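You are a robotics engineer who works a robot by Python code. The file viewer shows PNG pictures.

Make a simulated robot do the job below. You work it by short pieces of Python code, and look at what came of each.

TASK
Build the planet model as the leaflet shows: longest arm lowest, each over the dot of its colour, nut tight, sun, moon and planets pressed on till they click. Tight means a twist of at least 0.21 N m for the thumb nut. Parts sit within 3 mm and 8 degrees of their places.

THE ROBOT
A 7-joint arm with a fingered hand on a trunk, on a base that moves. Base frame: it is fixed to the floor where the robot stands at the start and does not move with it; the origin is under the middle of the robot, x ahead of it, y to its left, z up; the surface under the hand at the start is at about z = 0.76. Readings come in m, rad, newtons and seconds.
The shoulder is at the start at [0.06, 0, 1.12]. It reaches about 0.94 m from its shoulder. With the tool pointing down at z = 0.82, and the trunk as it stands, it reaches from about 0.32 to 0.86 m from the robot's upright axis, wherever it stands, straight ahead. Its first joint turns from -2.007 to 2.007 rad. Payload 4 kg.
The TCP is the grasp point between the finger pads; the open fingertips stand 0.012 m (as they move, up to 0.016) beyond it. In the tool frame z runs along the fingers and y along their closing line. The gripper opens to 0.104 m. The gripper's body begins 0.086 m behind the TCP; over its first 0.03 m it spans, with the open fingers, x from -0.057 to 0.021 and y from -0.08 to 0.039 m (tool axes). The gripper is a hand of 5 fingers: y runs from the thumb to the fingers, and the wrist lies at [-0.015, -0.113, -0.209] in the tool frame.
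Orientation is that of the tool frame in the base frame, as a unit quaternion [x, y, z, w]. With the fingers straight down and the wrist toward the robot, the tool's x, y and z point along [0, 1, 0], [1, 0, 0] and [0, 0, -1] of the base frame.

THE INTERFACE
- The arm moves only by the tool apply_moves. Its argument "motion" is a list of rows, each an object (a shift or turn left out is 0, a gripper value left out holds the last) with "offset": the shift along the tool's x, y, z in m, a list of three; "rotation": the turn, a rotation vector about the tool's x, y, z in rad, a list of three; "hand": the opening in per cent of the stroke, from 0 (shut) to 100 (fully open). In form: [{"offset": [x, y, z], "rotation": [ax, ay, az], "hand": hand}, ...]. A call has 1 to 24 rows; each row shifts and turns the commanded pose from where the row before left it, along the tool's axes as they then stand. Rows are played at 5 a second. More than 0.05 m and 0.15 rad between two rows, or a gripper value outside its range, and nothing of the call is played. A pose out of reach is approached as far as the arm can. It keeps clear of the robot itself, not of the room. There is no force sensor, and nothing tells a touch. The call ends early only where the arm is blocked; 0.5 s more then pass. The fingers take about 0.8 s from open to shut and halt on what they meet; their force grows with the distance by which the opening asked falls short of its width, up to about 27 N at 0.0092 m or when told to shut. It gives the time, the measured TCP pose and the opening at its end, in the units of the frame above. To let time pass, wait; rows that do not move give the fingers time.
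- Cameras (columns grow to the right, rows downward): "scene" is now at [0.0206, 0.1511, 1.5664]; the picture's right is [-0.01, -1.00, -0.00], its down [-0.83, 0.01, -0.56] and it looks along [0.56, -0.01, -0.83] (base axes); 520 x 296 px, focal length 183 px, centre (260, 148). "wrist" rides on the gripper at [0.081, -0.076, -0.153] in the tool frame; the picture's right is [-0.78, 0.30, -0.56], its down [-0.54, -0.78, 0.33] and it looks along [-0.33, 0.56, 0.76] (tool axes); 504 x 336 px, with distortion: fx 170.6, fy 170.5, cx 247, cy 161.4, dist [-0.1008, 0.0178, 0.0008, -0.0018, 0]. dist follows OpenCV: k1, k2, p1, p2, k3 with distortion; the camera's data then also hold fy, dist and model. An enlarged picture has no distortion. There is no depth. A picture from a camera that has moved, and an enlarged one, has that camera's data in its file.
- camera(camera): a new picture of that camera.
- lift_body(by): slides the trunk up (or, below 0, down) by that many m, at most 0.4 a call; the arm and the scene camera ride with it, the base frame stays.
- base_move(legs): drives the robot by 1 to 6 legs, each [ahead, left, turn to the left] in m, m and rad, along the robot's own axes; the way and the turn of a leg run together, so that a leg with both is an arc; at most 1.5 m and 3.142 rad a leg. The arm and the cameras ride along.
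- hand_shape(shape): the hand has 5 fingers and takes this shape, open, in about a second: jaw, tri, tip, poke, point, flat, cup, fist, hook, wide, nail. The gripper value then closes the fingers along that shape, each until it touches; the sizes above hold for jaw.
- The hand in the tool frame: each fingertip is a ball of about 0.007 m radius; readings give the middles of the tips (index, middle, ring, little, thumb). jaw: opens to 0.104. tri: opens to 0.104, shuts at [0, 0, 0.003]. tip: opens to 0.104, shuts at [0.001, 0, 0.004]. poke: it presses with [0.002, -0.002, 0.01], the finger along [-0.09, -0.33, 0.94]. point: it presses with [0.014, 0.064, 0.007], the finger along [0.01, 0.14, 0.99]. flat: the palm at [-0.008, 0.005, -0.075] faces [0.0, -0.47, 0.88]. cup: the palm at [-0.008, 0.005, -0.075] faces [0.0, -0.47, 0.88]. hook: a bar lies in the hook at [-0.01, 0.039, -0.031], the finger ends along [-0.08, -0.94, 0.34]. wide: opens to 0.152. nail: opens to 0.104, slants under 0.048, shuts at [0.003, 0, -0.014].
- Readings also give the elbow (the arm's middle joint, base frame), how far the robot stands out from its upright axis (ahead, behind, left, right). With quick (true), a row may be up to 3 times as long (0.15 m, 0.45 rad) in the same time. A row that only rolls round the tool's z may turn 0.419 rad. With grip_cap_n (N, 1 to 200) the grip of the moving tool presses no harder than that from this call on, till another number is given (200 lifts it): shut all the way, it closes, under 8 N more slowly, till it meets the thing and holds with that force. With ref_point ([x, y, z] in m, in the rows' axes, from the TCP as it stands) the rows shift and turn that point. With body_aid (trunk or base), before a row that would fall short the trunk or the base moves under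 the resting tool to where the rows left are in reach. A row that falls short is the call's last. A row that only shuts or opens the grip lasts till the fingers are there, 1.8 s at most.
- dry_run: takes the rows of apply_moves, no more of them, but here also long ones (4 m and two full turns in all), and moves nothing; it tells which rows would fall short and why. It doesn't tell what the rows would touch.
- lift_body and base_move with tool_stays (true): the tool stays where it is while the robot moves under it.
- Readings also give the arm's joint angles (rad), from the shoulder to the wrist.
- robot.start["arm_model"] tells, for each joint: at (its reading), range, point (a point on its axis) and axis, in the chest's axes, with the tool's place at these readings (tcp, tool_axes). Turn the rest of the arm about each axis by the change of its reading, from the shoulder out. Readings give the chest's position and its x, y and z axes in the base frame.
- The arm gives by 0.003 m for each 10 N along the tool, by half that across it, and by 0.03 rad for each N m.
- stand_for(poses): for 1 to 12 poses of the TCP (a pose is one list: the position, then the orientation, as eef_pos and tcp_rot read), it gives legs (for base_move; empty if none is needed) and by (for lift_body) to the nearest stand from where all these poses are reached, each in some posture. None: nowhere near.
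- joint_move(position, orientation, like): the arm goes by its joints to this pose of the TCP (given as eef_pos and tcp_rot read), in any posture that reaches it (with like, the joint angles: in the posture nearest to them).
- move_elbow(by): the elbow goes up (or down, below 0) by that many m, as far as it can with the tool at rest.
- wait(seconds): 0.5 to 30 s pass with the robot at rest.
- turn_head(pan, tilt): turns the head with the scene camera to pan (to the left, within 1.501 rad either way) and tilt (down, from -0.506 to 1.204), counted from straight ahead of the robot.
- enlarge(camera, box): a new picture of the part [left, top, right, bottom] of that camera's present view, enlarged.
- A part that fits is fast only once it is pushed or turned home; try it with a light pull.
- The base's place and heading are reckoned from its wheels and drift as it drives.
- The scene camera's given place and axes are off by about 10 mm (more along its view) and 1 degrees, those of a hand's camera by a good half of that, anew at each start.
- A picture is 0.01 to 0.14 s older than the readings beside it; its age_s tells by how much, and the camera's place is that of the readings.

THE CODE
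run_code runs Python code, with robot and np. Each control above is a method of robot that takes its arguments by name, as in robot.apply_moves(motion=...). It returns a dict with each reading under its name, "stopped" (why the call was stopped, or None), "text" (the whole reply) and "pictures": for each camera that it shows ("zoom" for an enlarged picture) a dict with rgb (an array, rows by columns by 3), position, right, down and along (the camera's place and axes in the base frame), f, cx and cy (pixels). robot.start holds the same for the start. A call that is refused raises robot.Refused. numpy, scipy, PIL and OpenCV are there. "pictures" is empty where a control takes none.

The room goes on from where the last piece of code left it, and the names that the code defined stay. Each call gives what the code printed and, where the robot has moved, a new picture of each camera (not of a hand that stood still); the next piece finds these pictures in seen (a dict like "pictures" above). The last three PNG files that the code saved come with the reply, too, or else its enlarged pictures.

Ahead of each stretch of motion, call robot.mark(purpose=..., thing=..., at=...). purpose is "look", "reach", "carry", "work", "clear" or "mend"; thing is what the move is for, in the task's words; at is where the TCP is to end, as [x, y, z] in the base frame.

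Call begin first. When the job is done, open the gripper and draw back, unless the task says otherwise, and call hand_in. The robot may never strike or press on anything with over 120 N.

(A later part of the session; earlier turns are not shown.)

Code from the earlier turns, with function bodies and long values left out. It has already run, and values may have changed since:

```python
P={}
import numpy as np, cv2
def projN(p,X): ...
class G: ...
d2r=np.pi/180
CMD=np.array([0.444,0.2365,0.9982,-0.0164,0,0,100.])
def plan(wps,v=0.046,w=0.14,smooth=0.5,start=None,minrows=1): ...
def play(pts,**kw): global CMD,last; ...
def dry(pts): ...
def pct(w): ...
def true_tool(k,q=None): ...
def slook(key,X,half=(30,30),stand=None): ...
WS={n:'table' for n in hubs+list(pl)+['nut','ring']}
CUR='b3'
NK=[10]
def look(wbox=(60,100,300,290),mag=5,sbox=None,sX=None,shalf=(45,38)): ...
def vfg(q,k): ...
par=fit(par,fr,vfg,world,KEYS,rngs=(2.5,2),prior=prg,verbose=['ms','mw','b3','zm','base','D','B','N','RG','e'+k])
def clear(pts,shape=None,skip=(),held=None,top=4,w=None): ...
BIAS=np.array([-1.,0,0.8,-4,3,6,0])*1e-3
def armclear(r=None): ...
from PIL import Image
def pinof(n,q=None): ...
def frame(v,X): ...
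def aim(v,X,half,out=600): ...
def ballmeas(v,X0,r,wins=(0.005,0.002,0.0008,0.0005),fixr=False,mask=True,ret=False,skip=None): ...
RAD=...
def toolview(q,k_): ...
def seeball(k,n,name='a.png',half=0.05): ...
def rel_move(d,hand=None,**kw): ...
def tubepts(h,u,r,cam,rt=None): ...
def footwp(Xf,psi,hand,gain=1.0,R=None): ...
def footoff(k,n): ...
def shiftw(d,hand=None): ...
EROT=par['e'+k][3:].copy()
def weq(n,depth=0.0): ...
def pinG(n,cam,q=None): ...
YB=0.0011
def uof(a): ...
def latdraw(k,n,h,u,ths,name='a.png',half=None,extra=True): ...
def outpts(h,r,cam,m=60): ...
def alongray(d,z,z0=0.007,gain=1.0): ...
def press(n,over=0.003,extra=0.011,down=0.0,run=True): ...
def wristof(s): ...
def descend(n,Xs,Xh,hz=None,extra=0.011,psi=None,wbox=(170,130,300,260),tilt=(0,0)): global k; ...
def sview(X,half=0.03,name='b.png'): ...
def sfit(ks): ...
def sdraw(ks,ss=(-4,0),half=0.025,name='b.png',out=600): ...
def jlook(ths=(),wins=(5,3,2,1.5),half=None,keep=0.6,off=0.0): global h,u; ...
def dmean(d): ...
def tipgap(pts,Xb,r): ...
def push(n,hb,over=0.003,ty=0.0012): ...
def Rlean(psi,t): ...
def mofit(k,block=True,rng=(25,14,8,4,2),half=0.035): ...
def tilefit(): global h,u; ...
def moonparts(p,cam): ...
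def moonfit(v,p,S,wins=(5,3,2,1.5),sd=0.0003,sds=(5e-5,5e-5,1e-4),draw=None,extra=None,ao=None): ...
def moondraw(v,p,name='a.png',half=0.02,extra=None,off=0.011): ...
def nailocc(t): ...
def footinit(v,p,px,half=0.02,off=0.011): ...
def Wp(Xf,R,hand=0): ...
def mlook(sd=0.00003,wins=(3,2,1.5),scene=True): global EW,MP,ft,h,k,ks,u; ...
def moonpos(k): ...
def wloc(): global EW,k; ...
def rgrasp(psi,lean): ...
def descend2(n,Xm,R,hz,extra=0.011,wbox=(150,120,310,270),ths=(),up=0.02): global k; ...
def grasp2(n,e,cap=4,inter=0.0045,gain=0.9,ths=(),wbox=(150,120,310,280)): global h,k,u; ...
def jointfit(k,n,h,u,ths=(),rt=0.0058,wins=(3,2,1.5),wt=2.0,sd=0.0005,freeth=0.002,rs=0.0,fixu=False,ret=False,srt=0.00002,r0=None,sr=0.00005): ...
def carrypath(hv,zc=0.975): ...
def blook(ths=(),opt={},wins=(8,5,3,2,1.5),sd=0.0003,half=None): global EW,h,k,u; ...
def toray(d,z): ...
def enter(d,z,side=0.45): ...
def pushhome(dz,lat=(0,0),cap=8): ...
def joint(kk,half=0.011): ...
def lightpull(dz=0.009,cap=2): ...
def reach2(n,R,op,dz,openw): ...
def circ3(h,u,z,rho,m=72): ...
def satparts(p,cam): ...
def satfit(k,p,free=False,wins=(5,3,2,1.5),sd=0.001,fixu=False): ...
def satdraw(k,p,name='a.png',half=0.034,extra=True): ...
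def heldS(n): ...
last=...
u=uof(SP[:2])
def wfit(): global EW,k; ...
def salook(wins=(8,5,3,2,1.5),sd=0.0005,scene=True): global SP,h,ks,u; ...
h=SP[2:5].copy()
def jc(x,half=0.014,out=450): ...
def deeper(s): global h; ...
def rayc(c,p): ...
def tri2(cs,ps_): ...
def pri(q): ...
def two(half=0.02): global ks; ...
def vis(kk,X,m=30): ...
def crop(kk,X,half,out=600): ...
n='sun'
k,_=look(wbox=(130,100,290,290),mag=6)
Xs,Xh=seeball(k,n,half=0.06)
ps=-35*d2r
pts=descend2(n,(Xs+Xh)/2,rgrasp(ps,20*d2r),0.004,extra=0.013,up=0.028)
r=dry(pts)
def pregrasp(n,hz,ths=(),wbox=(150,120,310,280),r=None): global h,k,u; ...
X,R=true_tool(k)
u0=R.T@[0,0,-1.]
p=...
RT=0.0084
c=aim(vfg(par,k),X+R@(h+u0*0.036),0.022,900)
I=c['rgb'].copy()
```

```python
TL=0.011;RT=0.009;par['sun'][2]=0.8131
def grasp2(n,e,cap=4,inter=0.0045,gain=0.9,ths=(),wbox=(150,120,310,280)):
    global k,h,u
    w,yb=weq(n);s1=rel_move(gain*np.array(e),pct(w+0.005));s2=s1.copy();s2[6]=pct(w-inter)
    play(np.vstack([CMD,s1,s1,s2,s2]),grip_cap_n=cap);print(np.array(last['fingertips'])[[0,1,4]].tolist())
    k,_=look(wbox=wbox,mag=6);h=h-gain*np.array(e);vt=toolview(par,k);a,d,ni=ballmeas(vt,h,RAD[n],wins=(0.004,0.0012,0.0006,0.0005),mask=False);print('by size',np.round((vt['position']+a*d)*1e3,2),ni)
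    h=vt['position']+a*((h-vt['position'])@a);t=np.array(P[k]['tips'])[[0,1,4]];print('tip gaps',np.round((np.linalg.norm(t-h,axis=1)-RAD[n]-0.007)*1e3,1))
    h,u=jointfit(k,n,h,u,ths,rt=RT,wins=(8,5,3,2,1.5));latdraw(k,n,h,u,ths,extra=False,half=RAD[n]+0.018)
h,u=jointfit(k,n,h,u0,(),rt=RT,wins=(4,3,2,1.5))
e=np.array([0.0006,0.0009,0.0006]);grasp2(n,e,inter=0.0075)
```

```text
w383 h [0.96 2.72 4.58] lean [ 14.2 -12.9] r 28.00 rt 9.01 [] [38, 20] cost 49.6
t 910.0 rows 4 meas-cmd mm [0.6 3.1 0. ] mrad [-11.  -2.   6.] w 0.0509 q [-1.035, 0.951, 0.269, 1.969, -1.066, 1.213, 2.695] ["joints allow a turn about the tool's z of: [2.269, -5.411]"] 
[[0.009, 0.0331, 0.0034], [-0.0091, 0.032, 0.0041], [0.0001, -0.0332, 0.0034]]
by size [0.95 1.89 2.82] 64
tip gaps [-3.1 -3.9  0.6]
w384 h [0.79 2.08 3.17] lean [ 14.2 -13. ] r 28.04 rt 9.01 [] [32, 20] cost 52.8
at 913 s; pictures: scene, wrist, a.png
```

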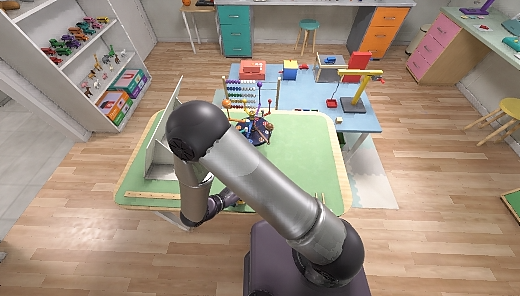

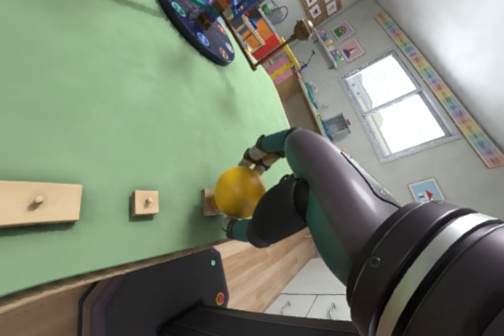

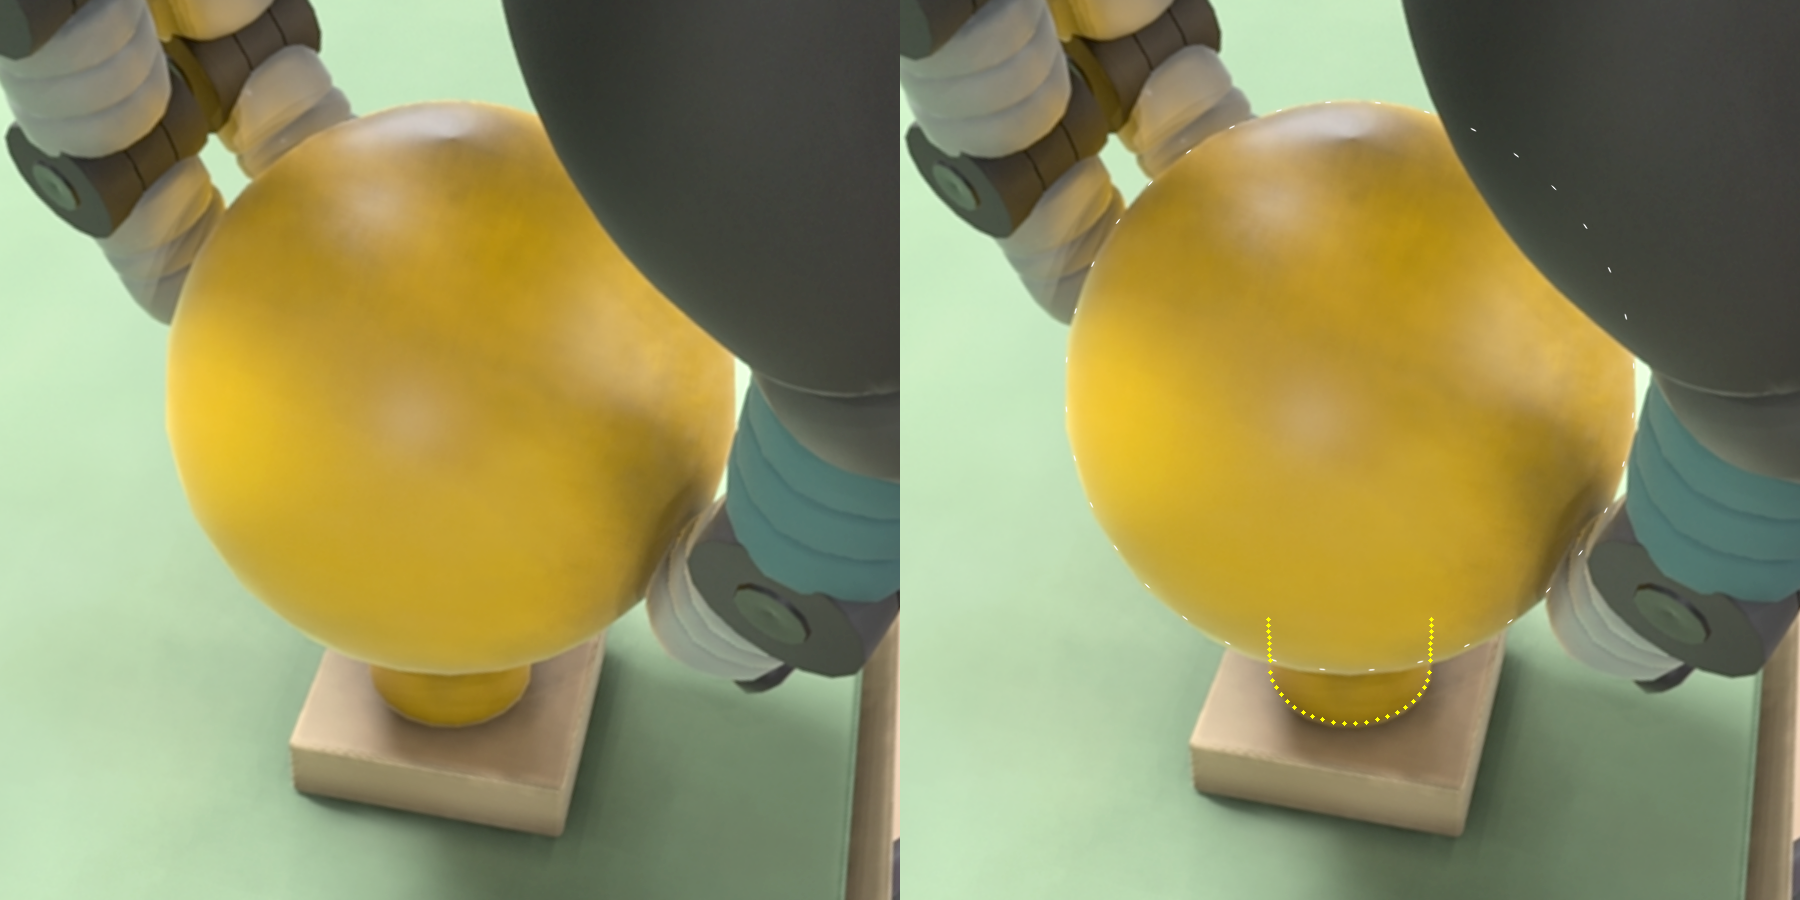

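```python
_pinG=pinG;ZT=0.0187
def pinG(n,cam,q=None):
    if n!='sun': return _pinG(n,cam,q)
    g=G(np.eye(3),pinof(n,q),cam);g.circ([0,0,0],0.0146,n=40);g.circ([0,0,ZT],0.0029,n=14);g.cyl([0,0],0.004,0,ZT-0.0012);return [g]
def rayoff(z,cam,z0=ZT):
    w=pinof(n)+[0,0,z0]-cam;return w[:2]/w[2]*(z-z0)
def maskheld(k,n,h,u):
    v=toolview(par,k);m=P[k]['mask'].astype(np.uint8)
    for X,r_ in[(h,RAD[n]+0.001)]+[(h+u*s,RT+0.001) for s in np.linspace(0,RAD[n]+TL,6)]:
        a,e1,e2=frame(v,X);th=np.arange(24)*np.pi/12;cv2.fillConvexPoly(m,np.int32(projN(v,X+r_*1.02*(np.outer(np.cos(th),e1)+np.outer(np.sin(th),e2)))),1)
    P[k]['mask']=m>0
def heldS(n): return np.array([[*h,RAD[n]],[*(h+u*(RAD[n]+TL-0.007)),0.0095]])
WS[n]='hand';BIAS[:]=[-0.003,0.0,0,-0.018,0,0.002,0]
hv=footwp(pinof(n)+[-0.001,0.004,ZT+0.011],ps,CMD[6])
lift=np.vstack([CMD]+[shiftw([0,0,z]) for z in (0.003,0.008,0.016,0.028)])
a=lift[-1].copy();a[2]+=0.03;b=hv.copy();b[:3]=[0.42,0.075,0.99];c_=hv.copy();c_[2]=1.025;m=c_.copy();m[:2]=[0.52,0.06];c_[0]-=0.015
p=plan([a,b,m,c_,hv],start=lift[-1],smooth=0.55);pts=np.vstack([lift,p[1:-1],0.3*p[-2]+0.7*p[-1],p[-1]])
print(np.round(pts[:,:4],3).tolist());clear(pts,held=heldS(n),top=8);dry(pts)
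```

```text
[[0.295, 0.088, 0.816, -0.611], [0.295, 0.088, 0.819, -0.611], [0.295, 0.088, 0.824, -0.611], [0.295, 0.088, 0.832, -0.611], [0.295, 0.088, 0.844, -0.611], [0.3, 0.088, 0.865, -0.61], [0.323, 0.085, 0.898, -0.607], [0.355, 0.082, 0.929, -0.602], [0.388, 0.078, 0.96, -0.597], [0.423, 0.074, 0.987, -0.594], [0.464, 0.068, 1.005, -0.593], [0.507, 0.062, 1.019, -0.593], [0.551, 0.057, 1.025, -0.593], [0.596, 0.052, 1.025, -0.593], [0.639, 0.048, 1.023, -0.593], [0.669, 0.045, 1.003, -0.593], [0.675, 0.045, 0.99, -0.593], [0.678, 0.045, 0.984, -0.593]]
clear (17 rows): HELD-post 8mm@17.0; HELD-nut 19mm@17.0; HELD-grey 31mm@17.0; HELD-Earth 33mm@13.0; HELD-Mercury 38mm@17.0; HELD-Venus 42mm@17.0; HELD-moon 43mm@12.3; HELD-yellow 44mm@17.0
dry: every row is in reach
fingertips at the last pose, as now bent (base frame): [[0.712, 0.032, 0.984], [0.7, 0.019, 0.989], [0.658, 0.048, 1.048], [0.65, 0.042, 1.055], [0.652, 0.06, 0.973]]
at 916 s; pictures: scene, wrist
```

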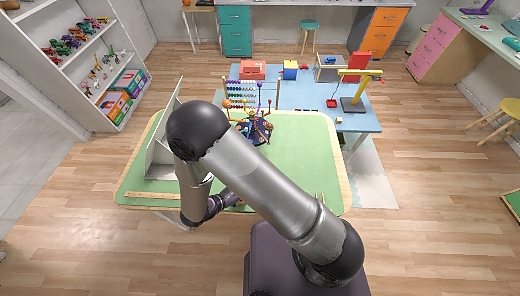

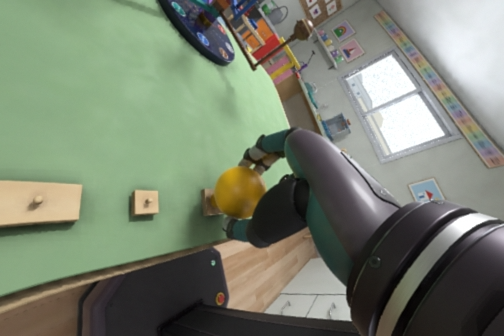

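```python
robot.mark(purpose='carry',thing='sun',at=[float(x) for x in hv[:3]-[0,0,0.021]])
play(pts[:5]);print(np.array(last['fingertips'])[[0,1,4]].tolist())
k,_=look(wbox=(130,120,310,280),mag=6);h,u=jointfit(k,n,h,u,(),rt=RT,wins=(8,5,3,2,1.5));latdraw(k,n,h,u,(),extra=False,half=RAD[n]+0.04)
```

```text
t 918.1 rows 4 meas-cmd mm [-0.3  1.1  2.2] mrad [-11.  -2.   6.] w 0.0505 q [-1.023, 0.866, 0.283, 2.0, -1.033, 1.241, 2.644] ["joints allow a turn about the tool's z of: [2.269, -5.411]"] 
[[0.009, 0.0326, 0.0027], [-0.0091, 0.032, 0.0041], [0.0001, -0.0332, 0.0034]]
w385 h [1.2  1.73 2.68] lean [ 14.6 -12.8] r 28.06 rt 8.99 [] [36, 22] cost 44.8
at 918 s; pictures: scene, wrist, a.png
```

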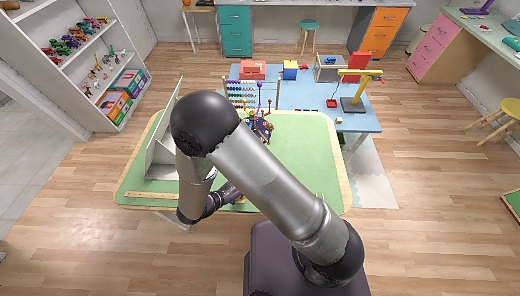

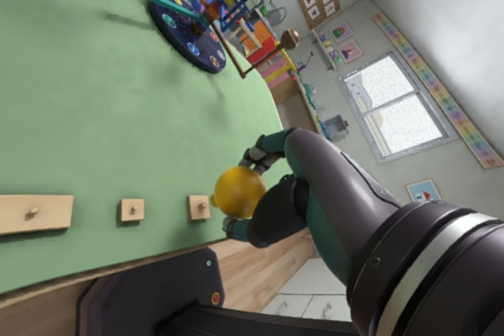

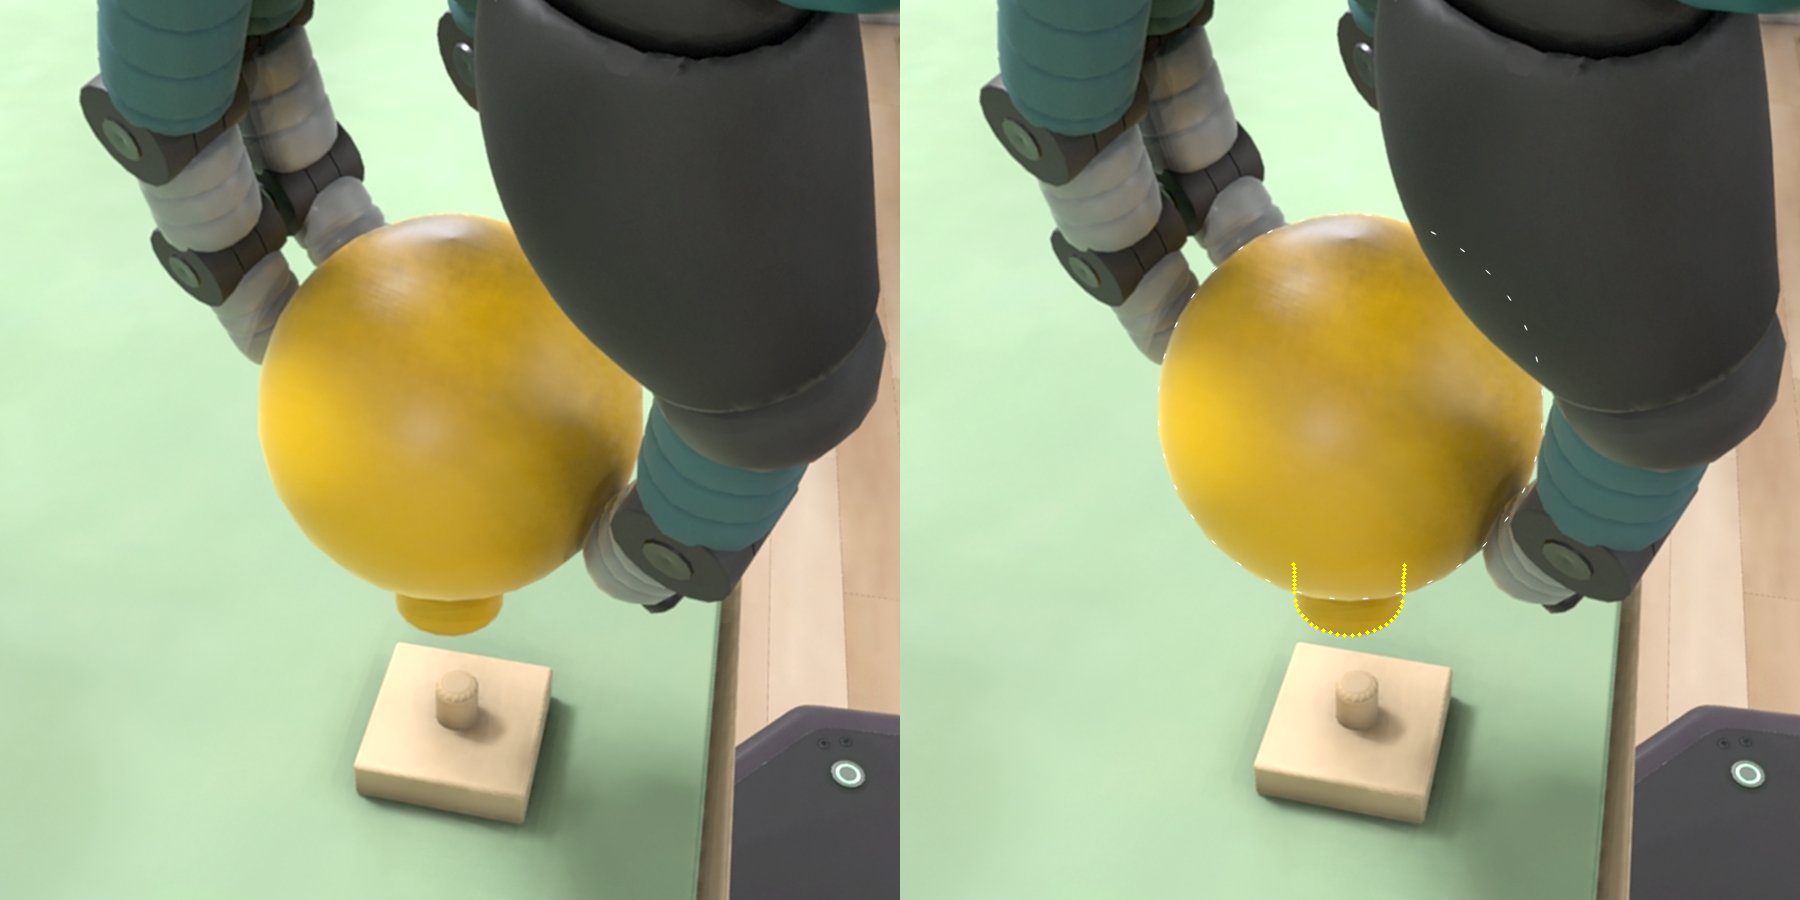

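```python
play(pts[4:]);print(np.array(last['fingertips'])[[0,1,4]].tolist());armclear()
WB=(60,90,310,310);EW=np.r_[0,0,0,EROT]
d=blook((),{'rt':RT},half=0.055)
NK[0]+=1;ks='s%d'%NK[0];slook(ks,par['base'][:3]+[-0.02,0,0.1],(42,40),CUR);sfit(ks);sdraw(ks,ss=(0,-1.5),half=0.04)
```

```text
t 921.6 rows 13 meas-cmd mm [-1.  -0.9  0.7] mrad [-12.  -0.   8.] w 0.0511 q [-0.489, 0.895, 0.117, 1.215, -1.121, 1.159, 1.621] ["joints allow a turn about the tool's z of: [1.047, -2.793]"] 
[[0.0093, 0.0326, 0.0042], [-0.0084, 0.0313, 0.0036], [-0.0006, -0.0332, 0.0028]]
arm clear Uranus 161 mm swivel right 6 deg
BIAS mm [-4.4  1.4  0.5] mrad [-22.9  -2.7   8.6]
e [-1.5 -0.7 -2.1 -9.3  5.3  7. ] by size [1.61 1.7  1.93] 73
w386 h [1.41 1.94 2.38] lean [ 12.4 -13.4] r 28.06 rt 9.00 [] [32, 20] cost 53.1
moved in the grip [ 0.21  0.21 -0.3 ]
foot - pin mm [-3.38  5.31 30.74] lean deg [-1.7 -1.4]
off the ray [-1.55 -6.02]
[-7.2  0.9 -0.3 -1.9  8.3  8.3]
at 922 s; pictures: scene, wrist, a.png, b.png
```

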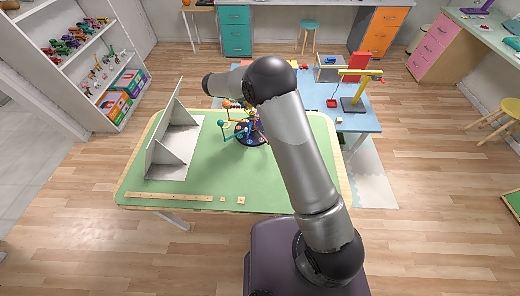

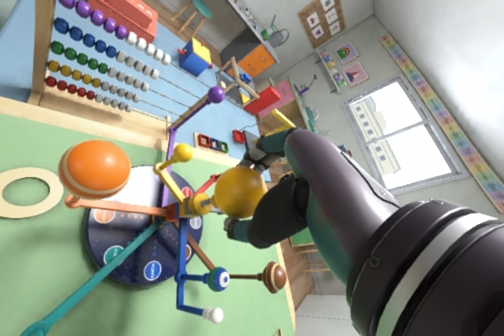

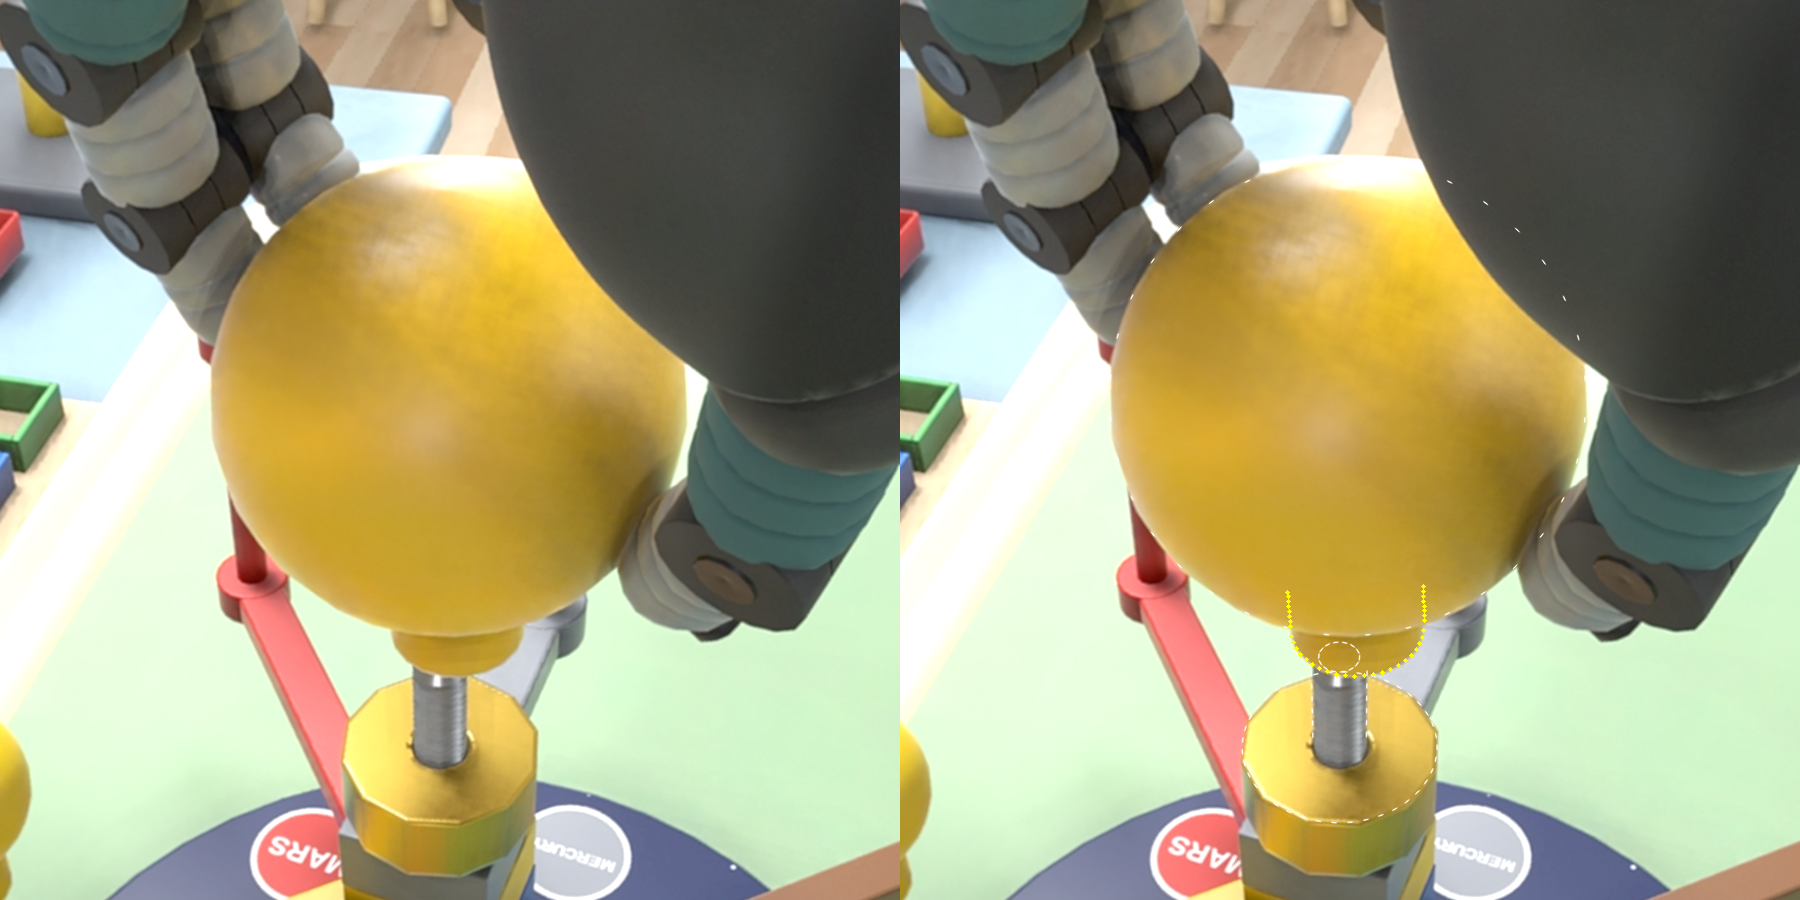

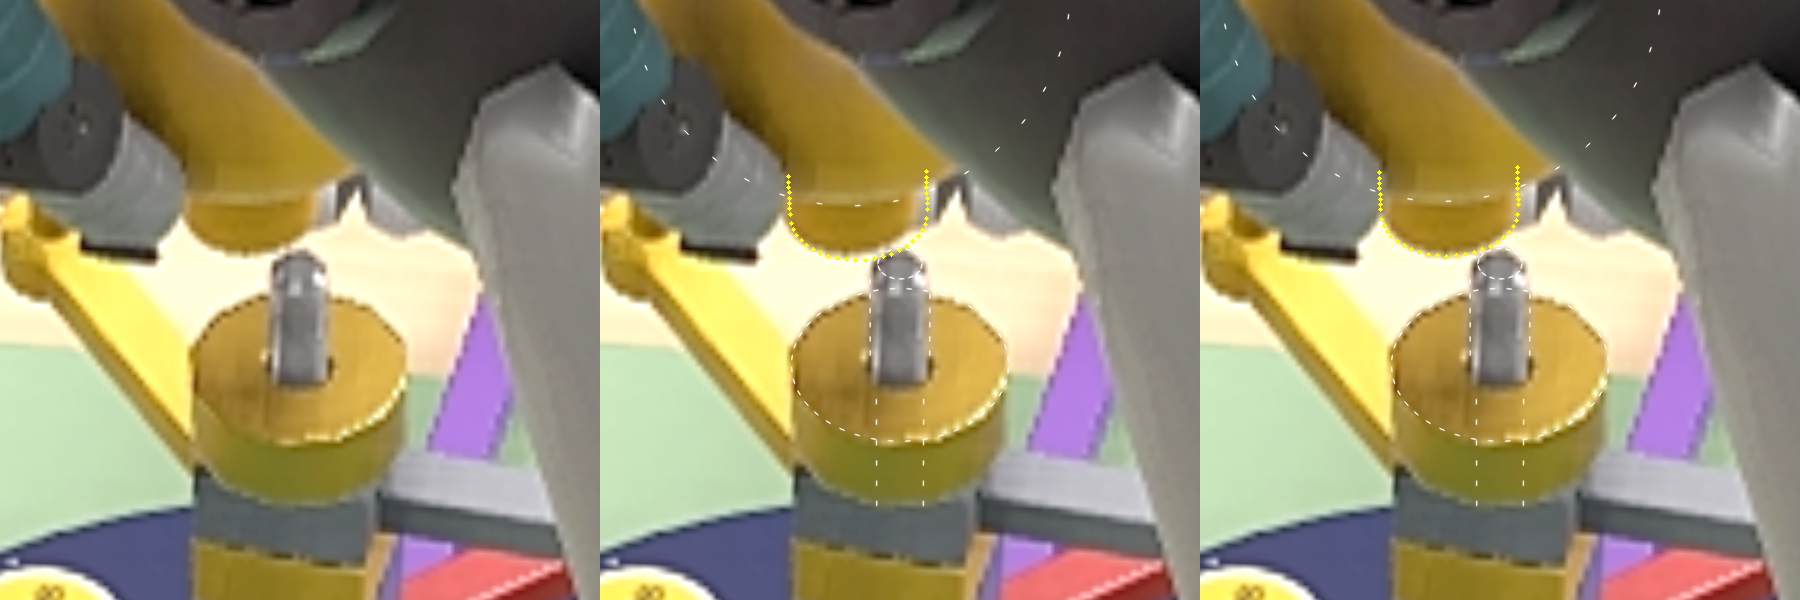

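```python
deeper(-1.3);d=footoff(k,n)
t=footwp(pinof(n)+[0,0,ZT+0.0022],CMD[3]+BIAS[3],CMD[6],gain=0.9);print(np.round(t-CMD,4))
play(np.vstack([CMD,CMD+(t-CMD)*[0.7,0.7,0.45,.7,.7,.7,0],CMD+(t-CMD)*[0.95,0.95,0.85,1,1,1,0],t]))
def sunlook(sd=0.00005,ss=(0,-1)):
    global ks
    d=blook((),{'rt':RT},half=0.05,sd=sd)
    NK[0]+=1;ks='s%d'%NK[0];slook(ks,par['base'][:3]+[-0.02,0,0.1],(42,40),CUR);sfit(ks);sdraw(ks,ss=ss,half=0.028);return d
d=sunlook()
```

```text
foot - pin mm [-3.53  6.33 31.52] lean deg [-1.7 -1.4]
[ 0.0026 -0.0086 -0.0107  0.      0.0557 -0.0227  0.    ]
t 922.7 rows 3 meas-cmd mm [ 0.6 -1.8  0.6] mrad [-11.  -1.   5.] w 0.0508 q [-0.461, 0.883, 0.112, 1.265, -1.133, 1.073, 1.677] ["joints allow a turn about the tool's z of: [1.222, -2.793]"] 
BIAS mm [-2.9  0.9 -0.3] mrad [-21.8  -5.1   8.1]
e [ -2.6  -1.3  -2.6 -10.9   5.3   7.1] by size [1.77 1.75 1.58] 87
w388 h [1.87 1.52 1.24] lean [ 13.4 -13.3] r 27.98 rt 8.99 [] [37, 17] cost 36.5
moved in the grip [-0.04  0.09 -0.06]
foot - pin mm [ 2.08 -0.16 20.22] lean deg [0.3 2.5]
off the ray [ 2.3  -1.48]
[-7.3  0.8 -0.2 -2.   8.4  8.2]
at 923 s; pictures: scene, wrist, a.png, b.png
```

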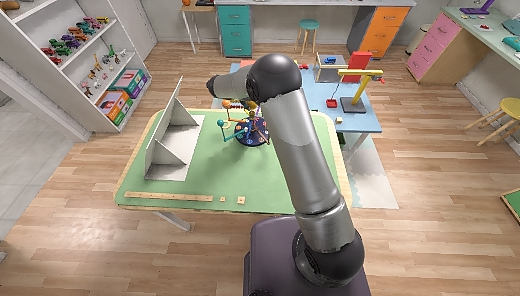

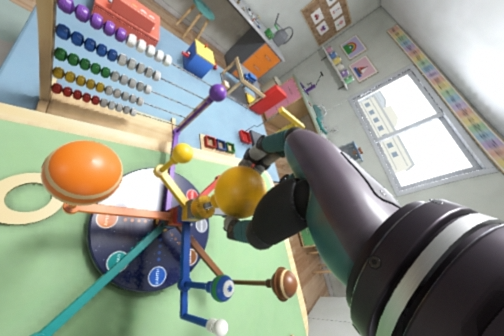

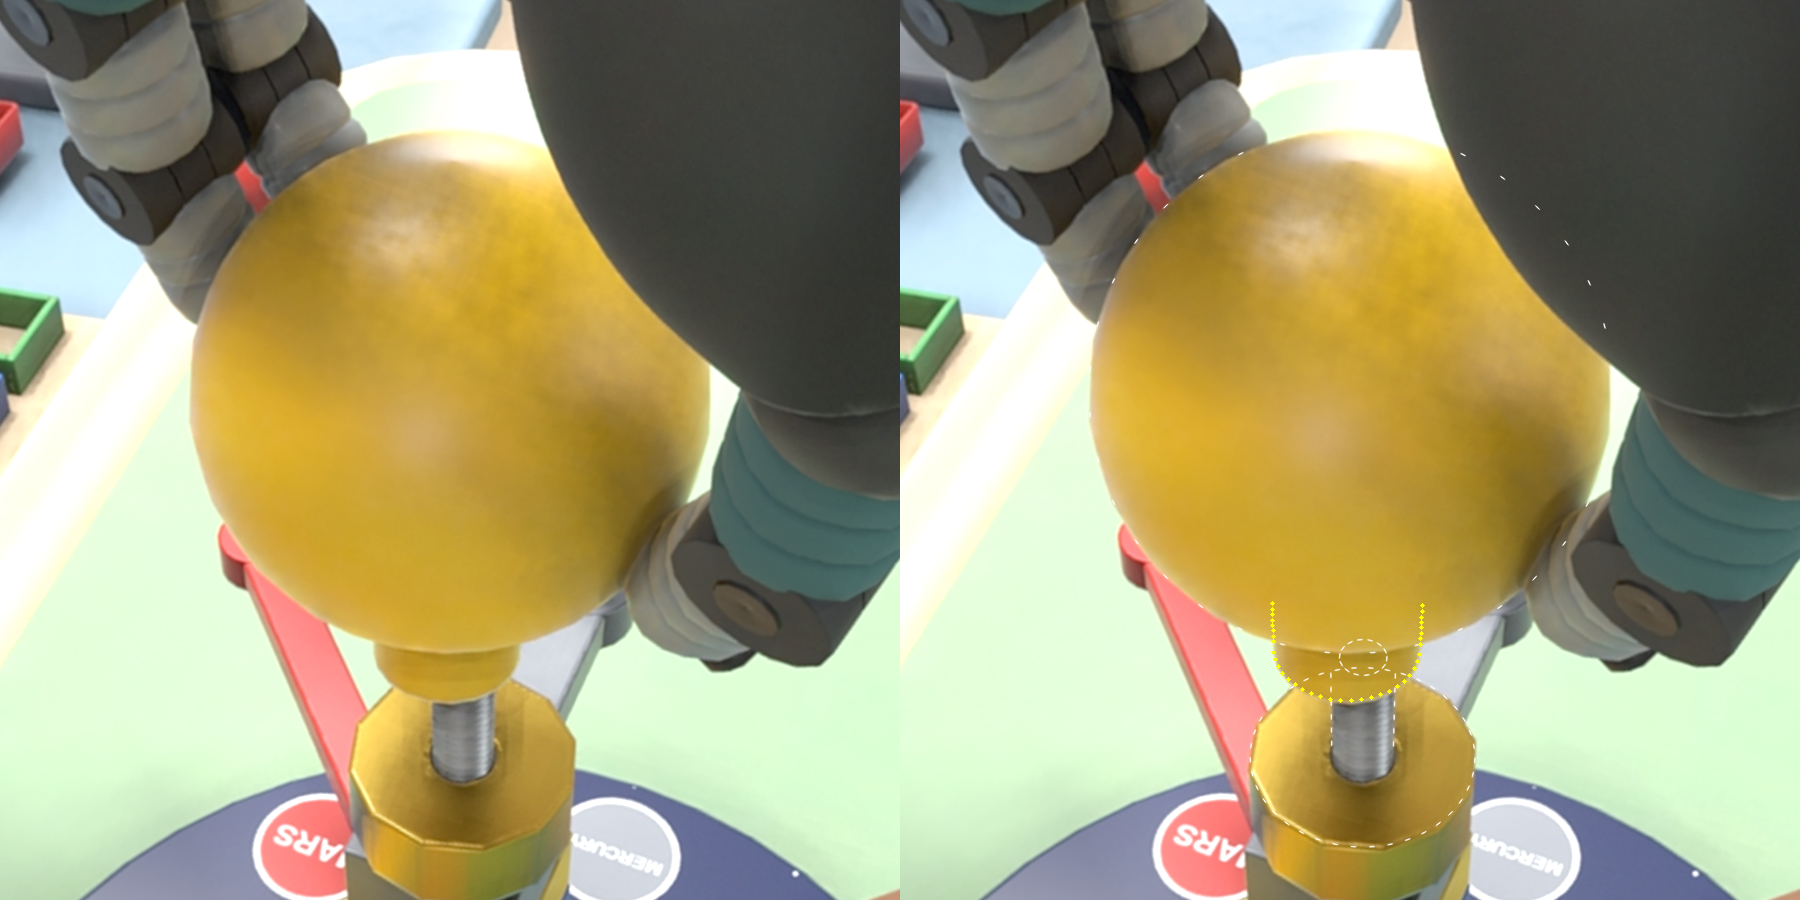

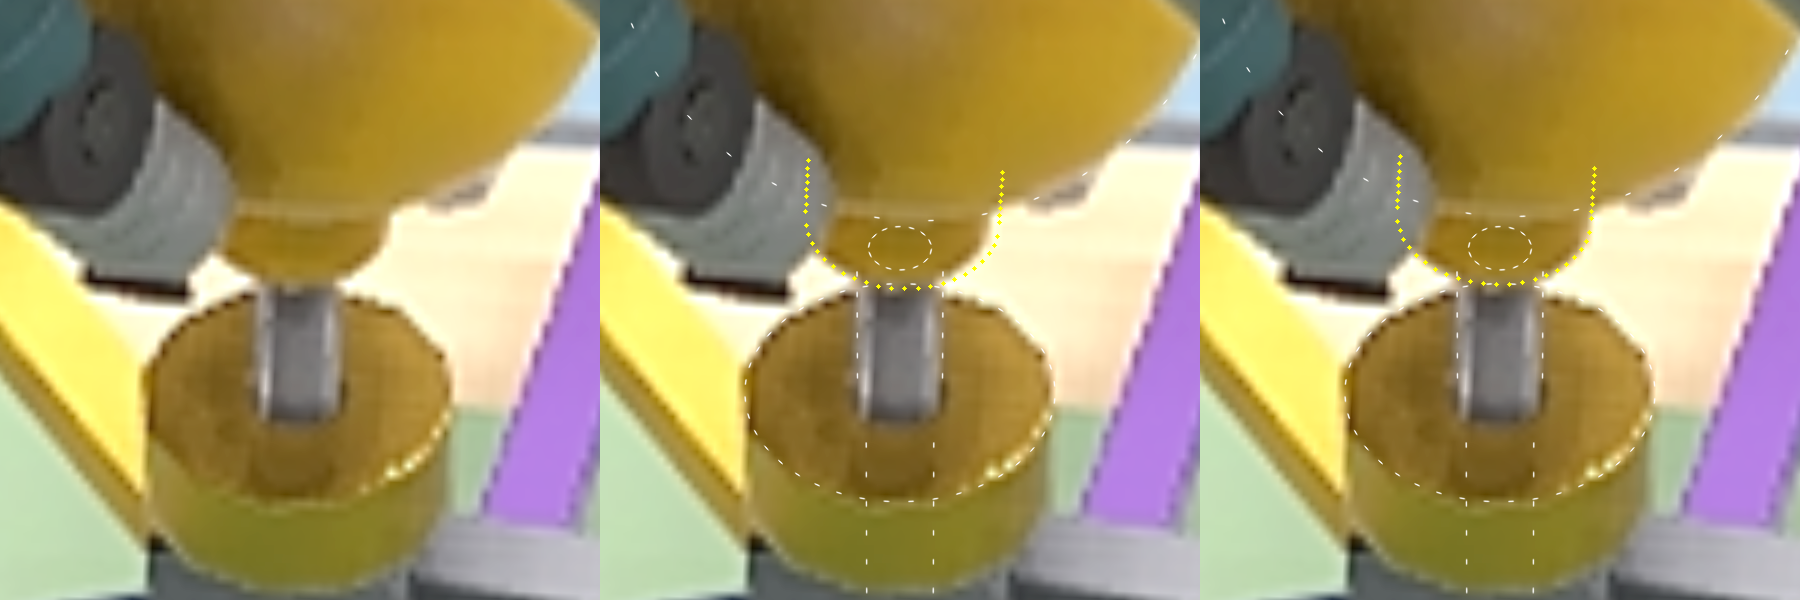

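```python
deeper(-0.6);u=uof(np.sin(np.radians([13.2,-13.3])));d=footoff(k,n)
t=footwp(pinof(n)+[0,0,ZT+0.0013],CMD[3]+BIAS[3],CMD[6],gain=1.0);print(np.round(t-CMD,4))
play(np.vstack([CMD,CMD+(t-CMD)*[0.6,0.6,0.2,.6,.6,.6,0],CMD+(t-CMD)*[0.95,0.95,0.7,1,1,1,0],t]))
d=sunlook()
```

```text
foot - pin mm [ 1.94  0.17 20.6 ] lean deg [0.2 2.3]
[-0.0018  0.0014 -0.0005  0.     -0.0396  0.0037  0.    ]
t 923.4 rows 3 meas-cmd mm [ 0.4 -1.1 -0.7] mrad [-8.  6.  2.] w 0.0507 q [-0.48, 0.895, 0.101, 1.253, -1.14, 1.101, 1.672] ["joints allow a turn about the tool's z of: [1.047, -2.793]"] 
BIAS mm [-2.5  1.  -0.9] mrad [-20.8   1.9   6.4]
e [ -2.7  -1.7  -1.9 -11.4   3.6   7. ] by size [2.48 1.67 1.78] 82
w390 h [2.43 1.73 1.9 ] lean [ 13.9 -12.8] r 28.00 rt 9.00 [] [40, 18] cost 40.0
moved in the grip [0.33 0.44 1.16]
foot - pin mm [ 1.61  0.2  18.38] lean deg [0.9 0.6]
off the ray [1.56 0.49]
[-7.2  0.6 -0.3 -2.2  8.3  8. ]
at 923 s; pictures: scene, wrist, a.png, b.png
```

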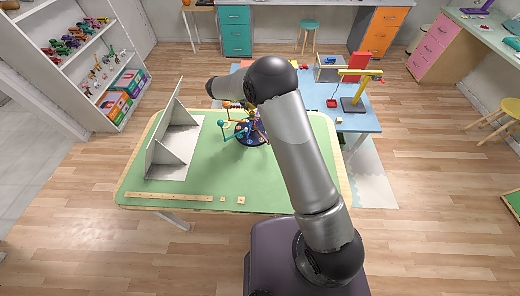

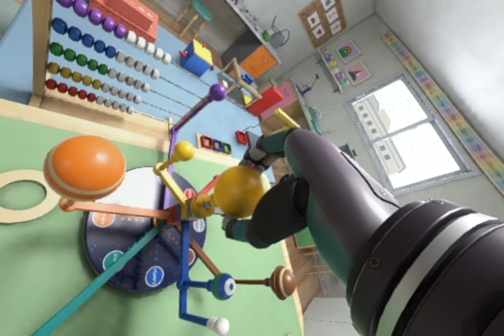

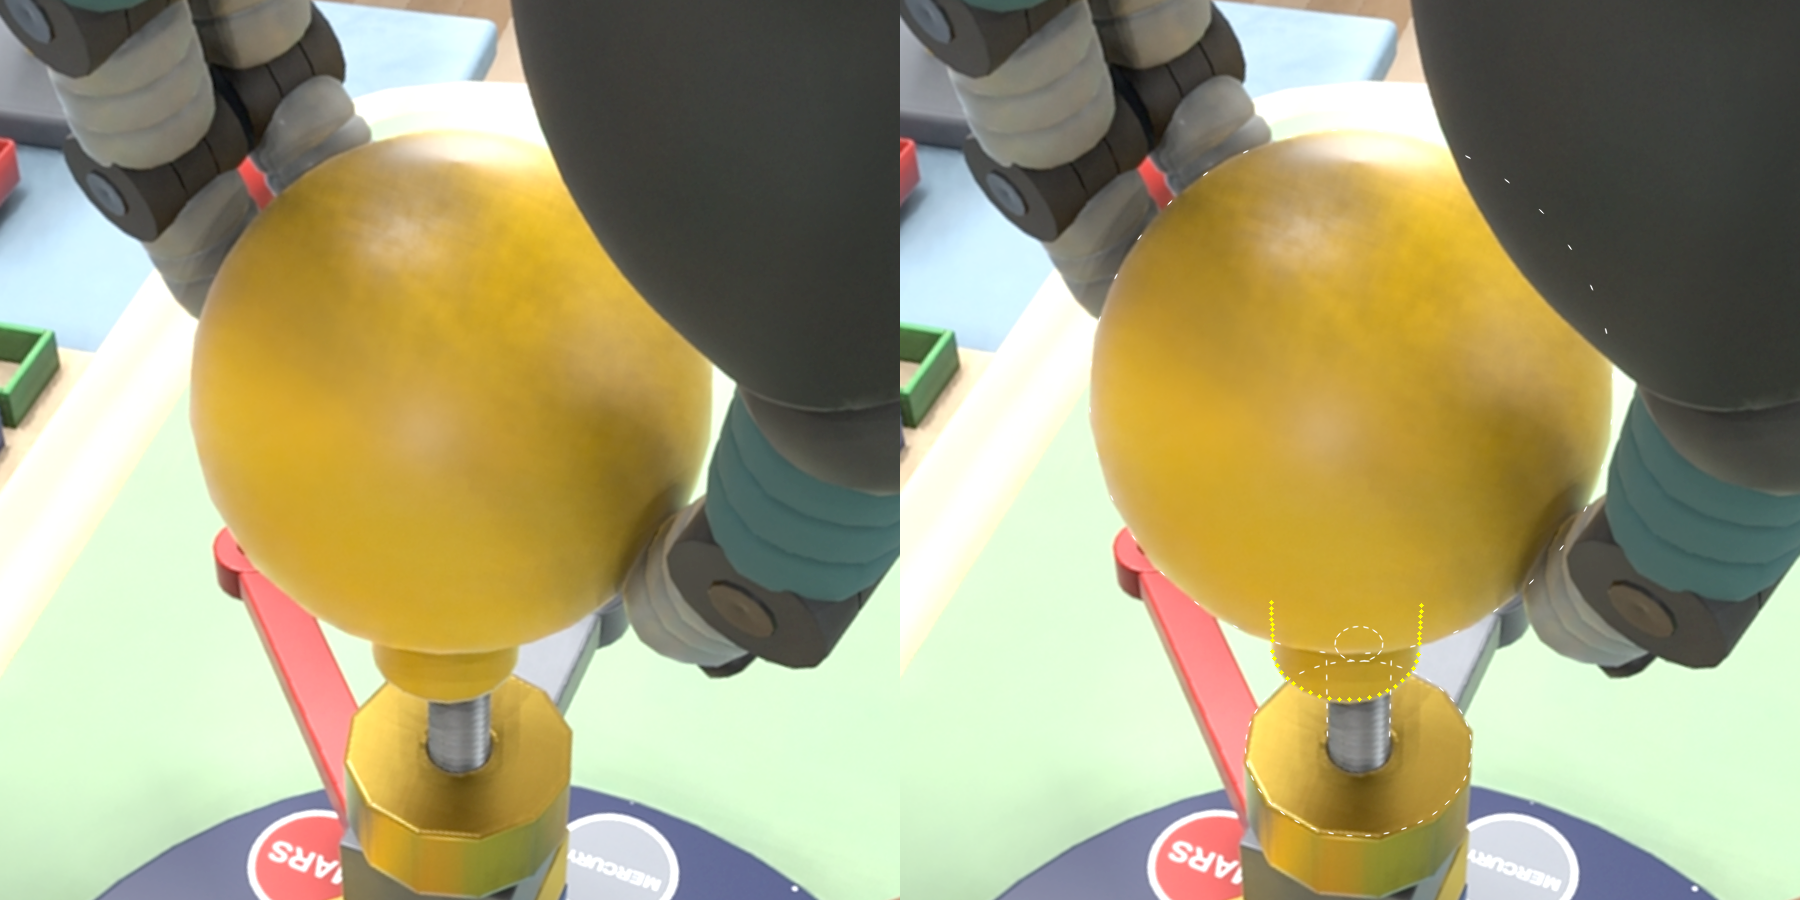

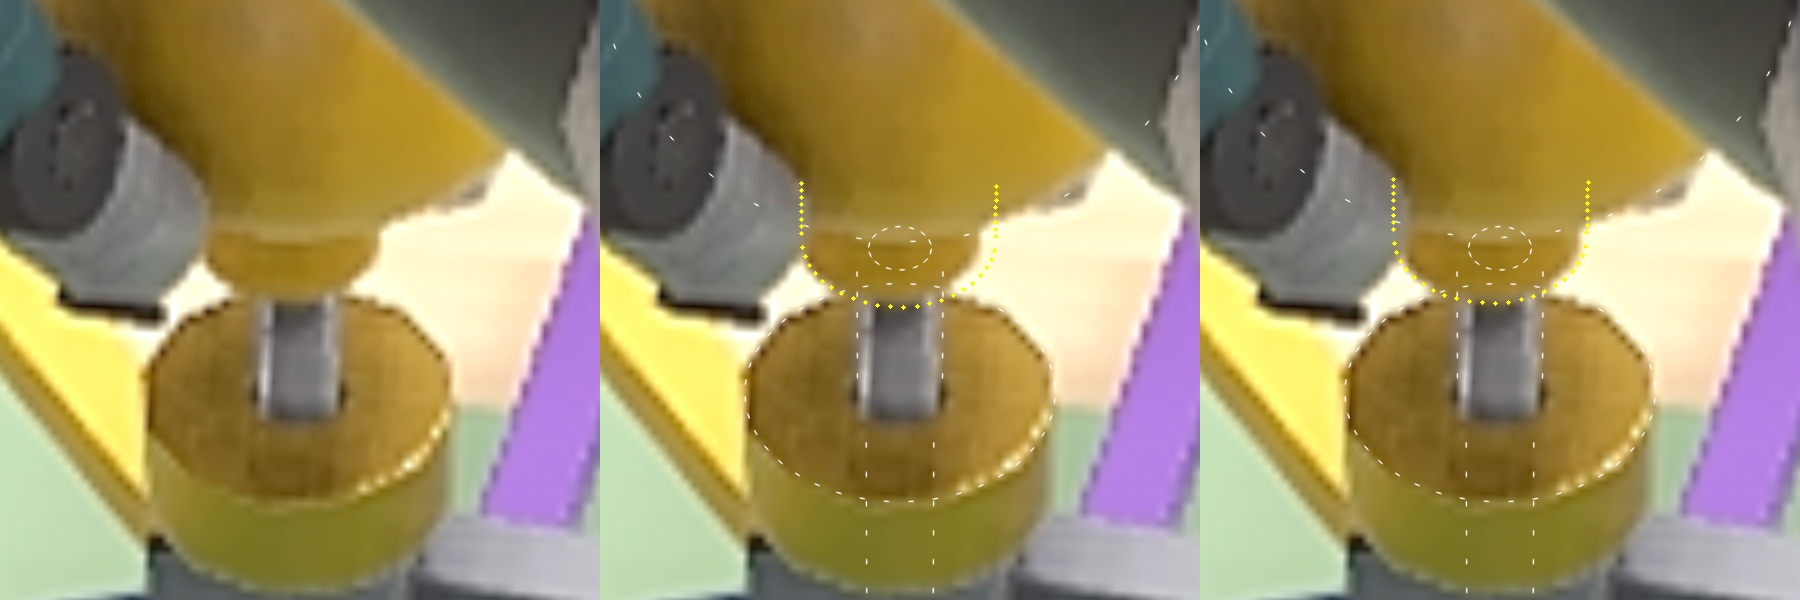

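```python
deeper(-1.0);d=footoff(k,n)
tg=[np.r_[0.0005,0.0002,0.0198],np.r_[0,-0.0001,0.0194],np.r_[0,-0.0001,0.0165]]
play(np.vstack([CMD]+[shiftw(t-d) for t in tg]))
d=sunlook()
```

```text
foot - pin mm [ 1.47  0.97 19.  ] lean deg [0.9 0.6]
t 924.4 rows 3 meas-cmd mm [ 0.  -1.1 -0.1] mrad [-8.  1.  2.] w 0.0488 q [-0.482, 0.897, 0.098, 1.264, -1.143, 1.096, 1.681] ["joints allow a turn about the tool's z of: [1.222, -2.793]"] 
BIAS mm [-2.6  0.6 -0.8] mrad [-23.    0.5   8.3]
e [ -0.8  -2.1  -1.4 -14.3   6.3   8.2] by size [2.2  1.86 1.94] 86
w392 h [2.6  1.38 0.97] lean [ 13.8 -12.6] r 27.88 rt 8.99 [] [37, 20] cost 39.1
moved in the grip [-0.22  0.03 -0.09]
foot - pin mm [-0.23 -0.81 16.72] lean deg [0.9 0.4]
off the ray [-0.57  1.06]
[-5.6  0.9 -1.8 -2.1  7.   7.4]
at 924 s; pictures: scene, wrist, a.png, b.png
```

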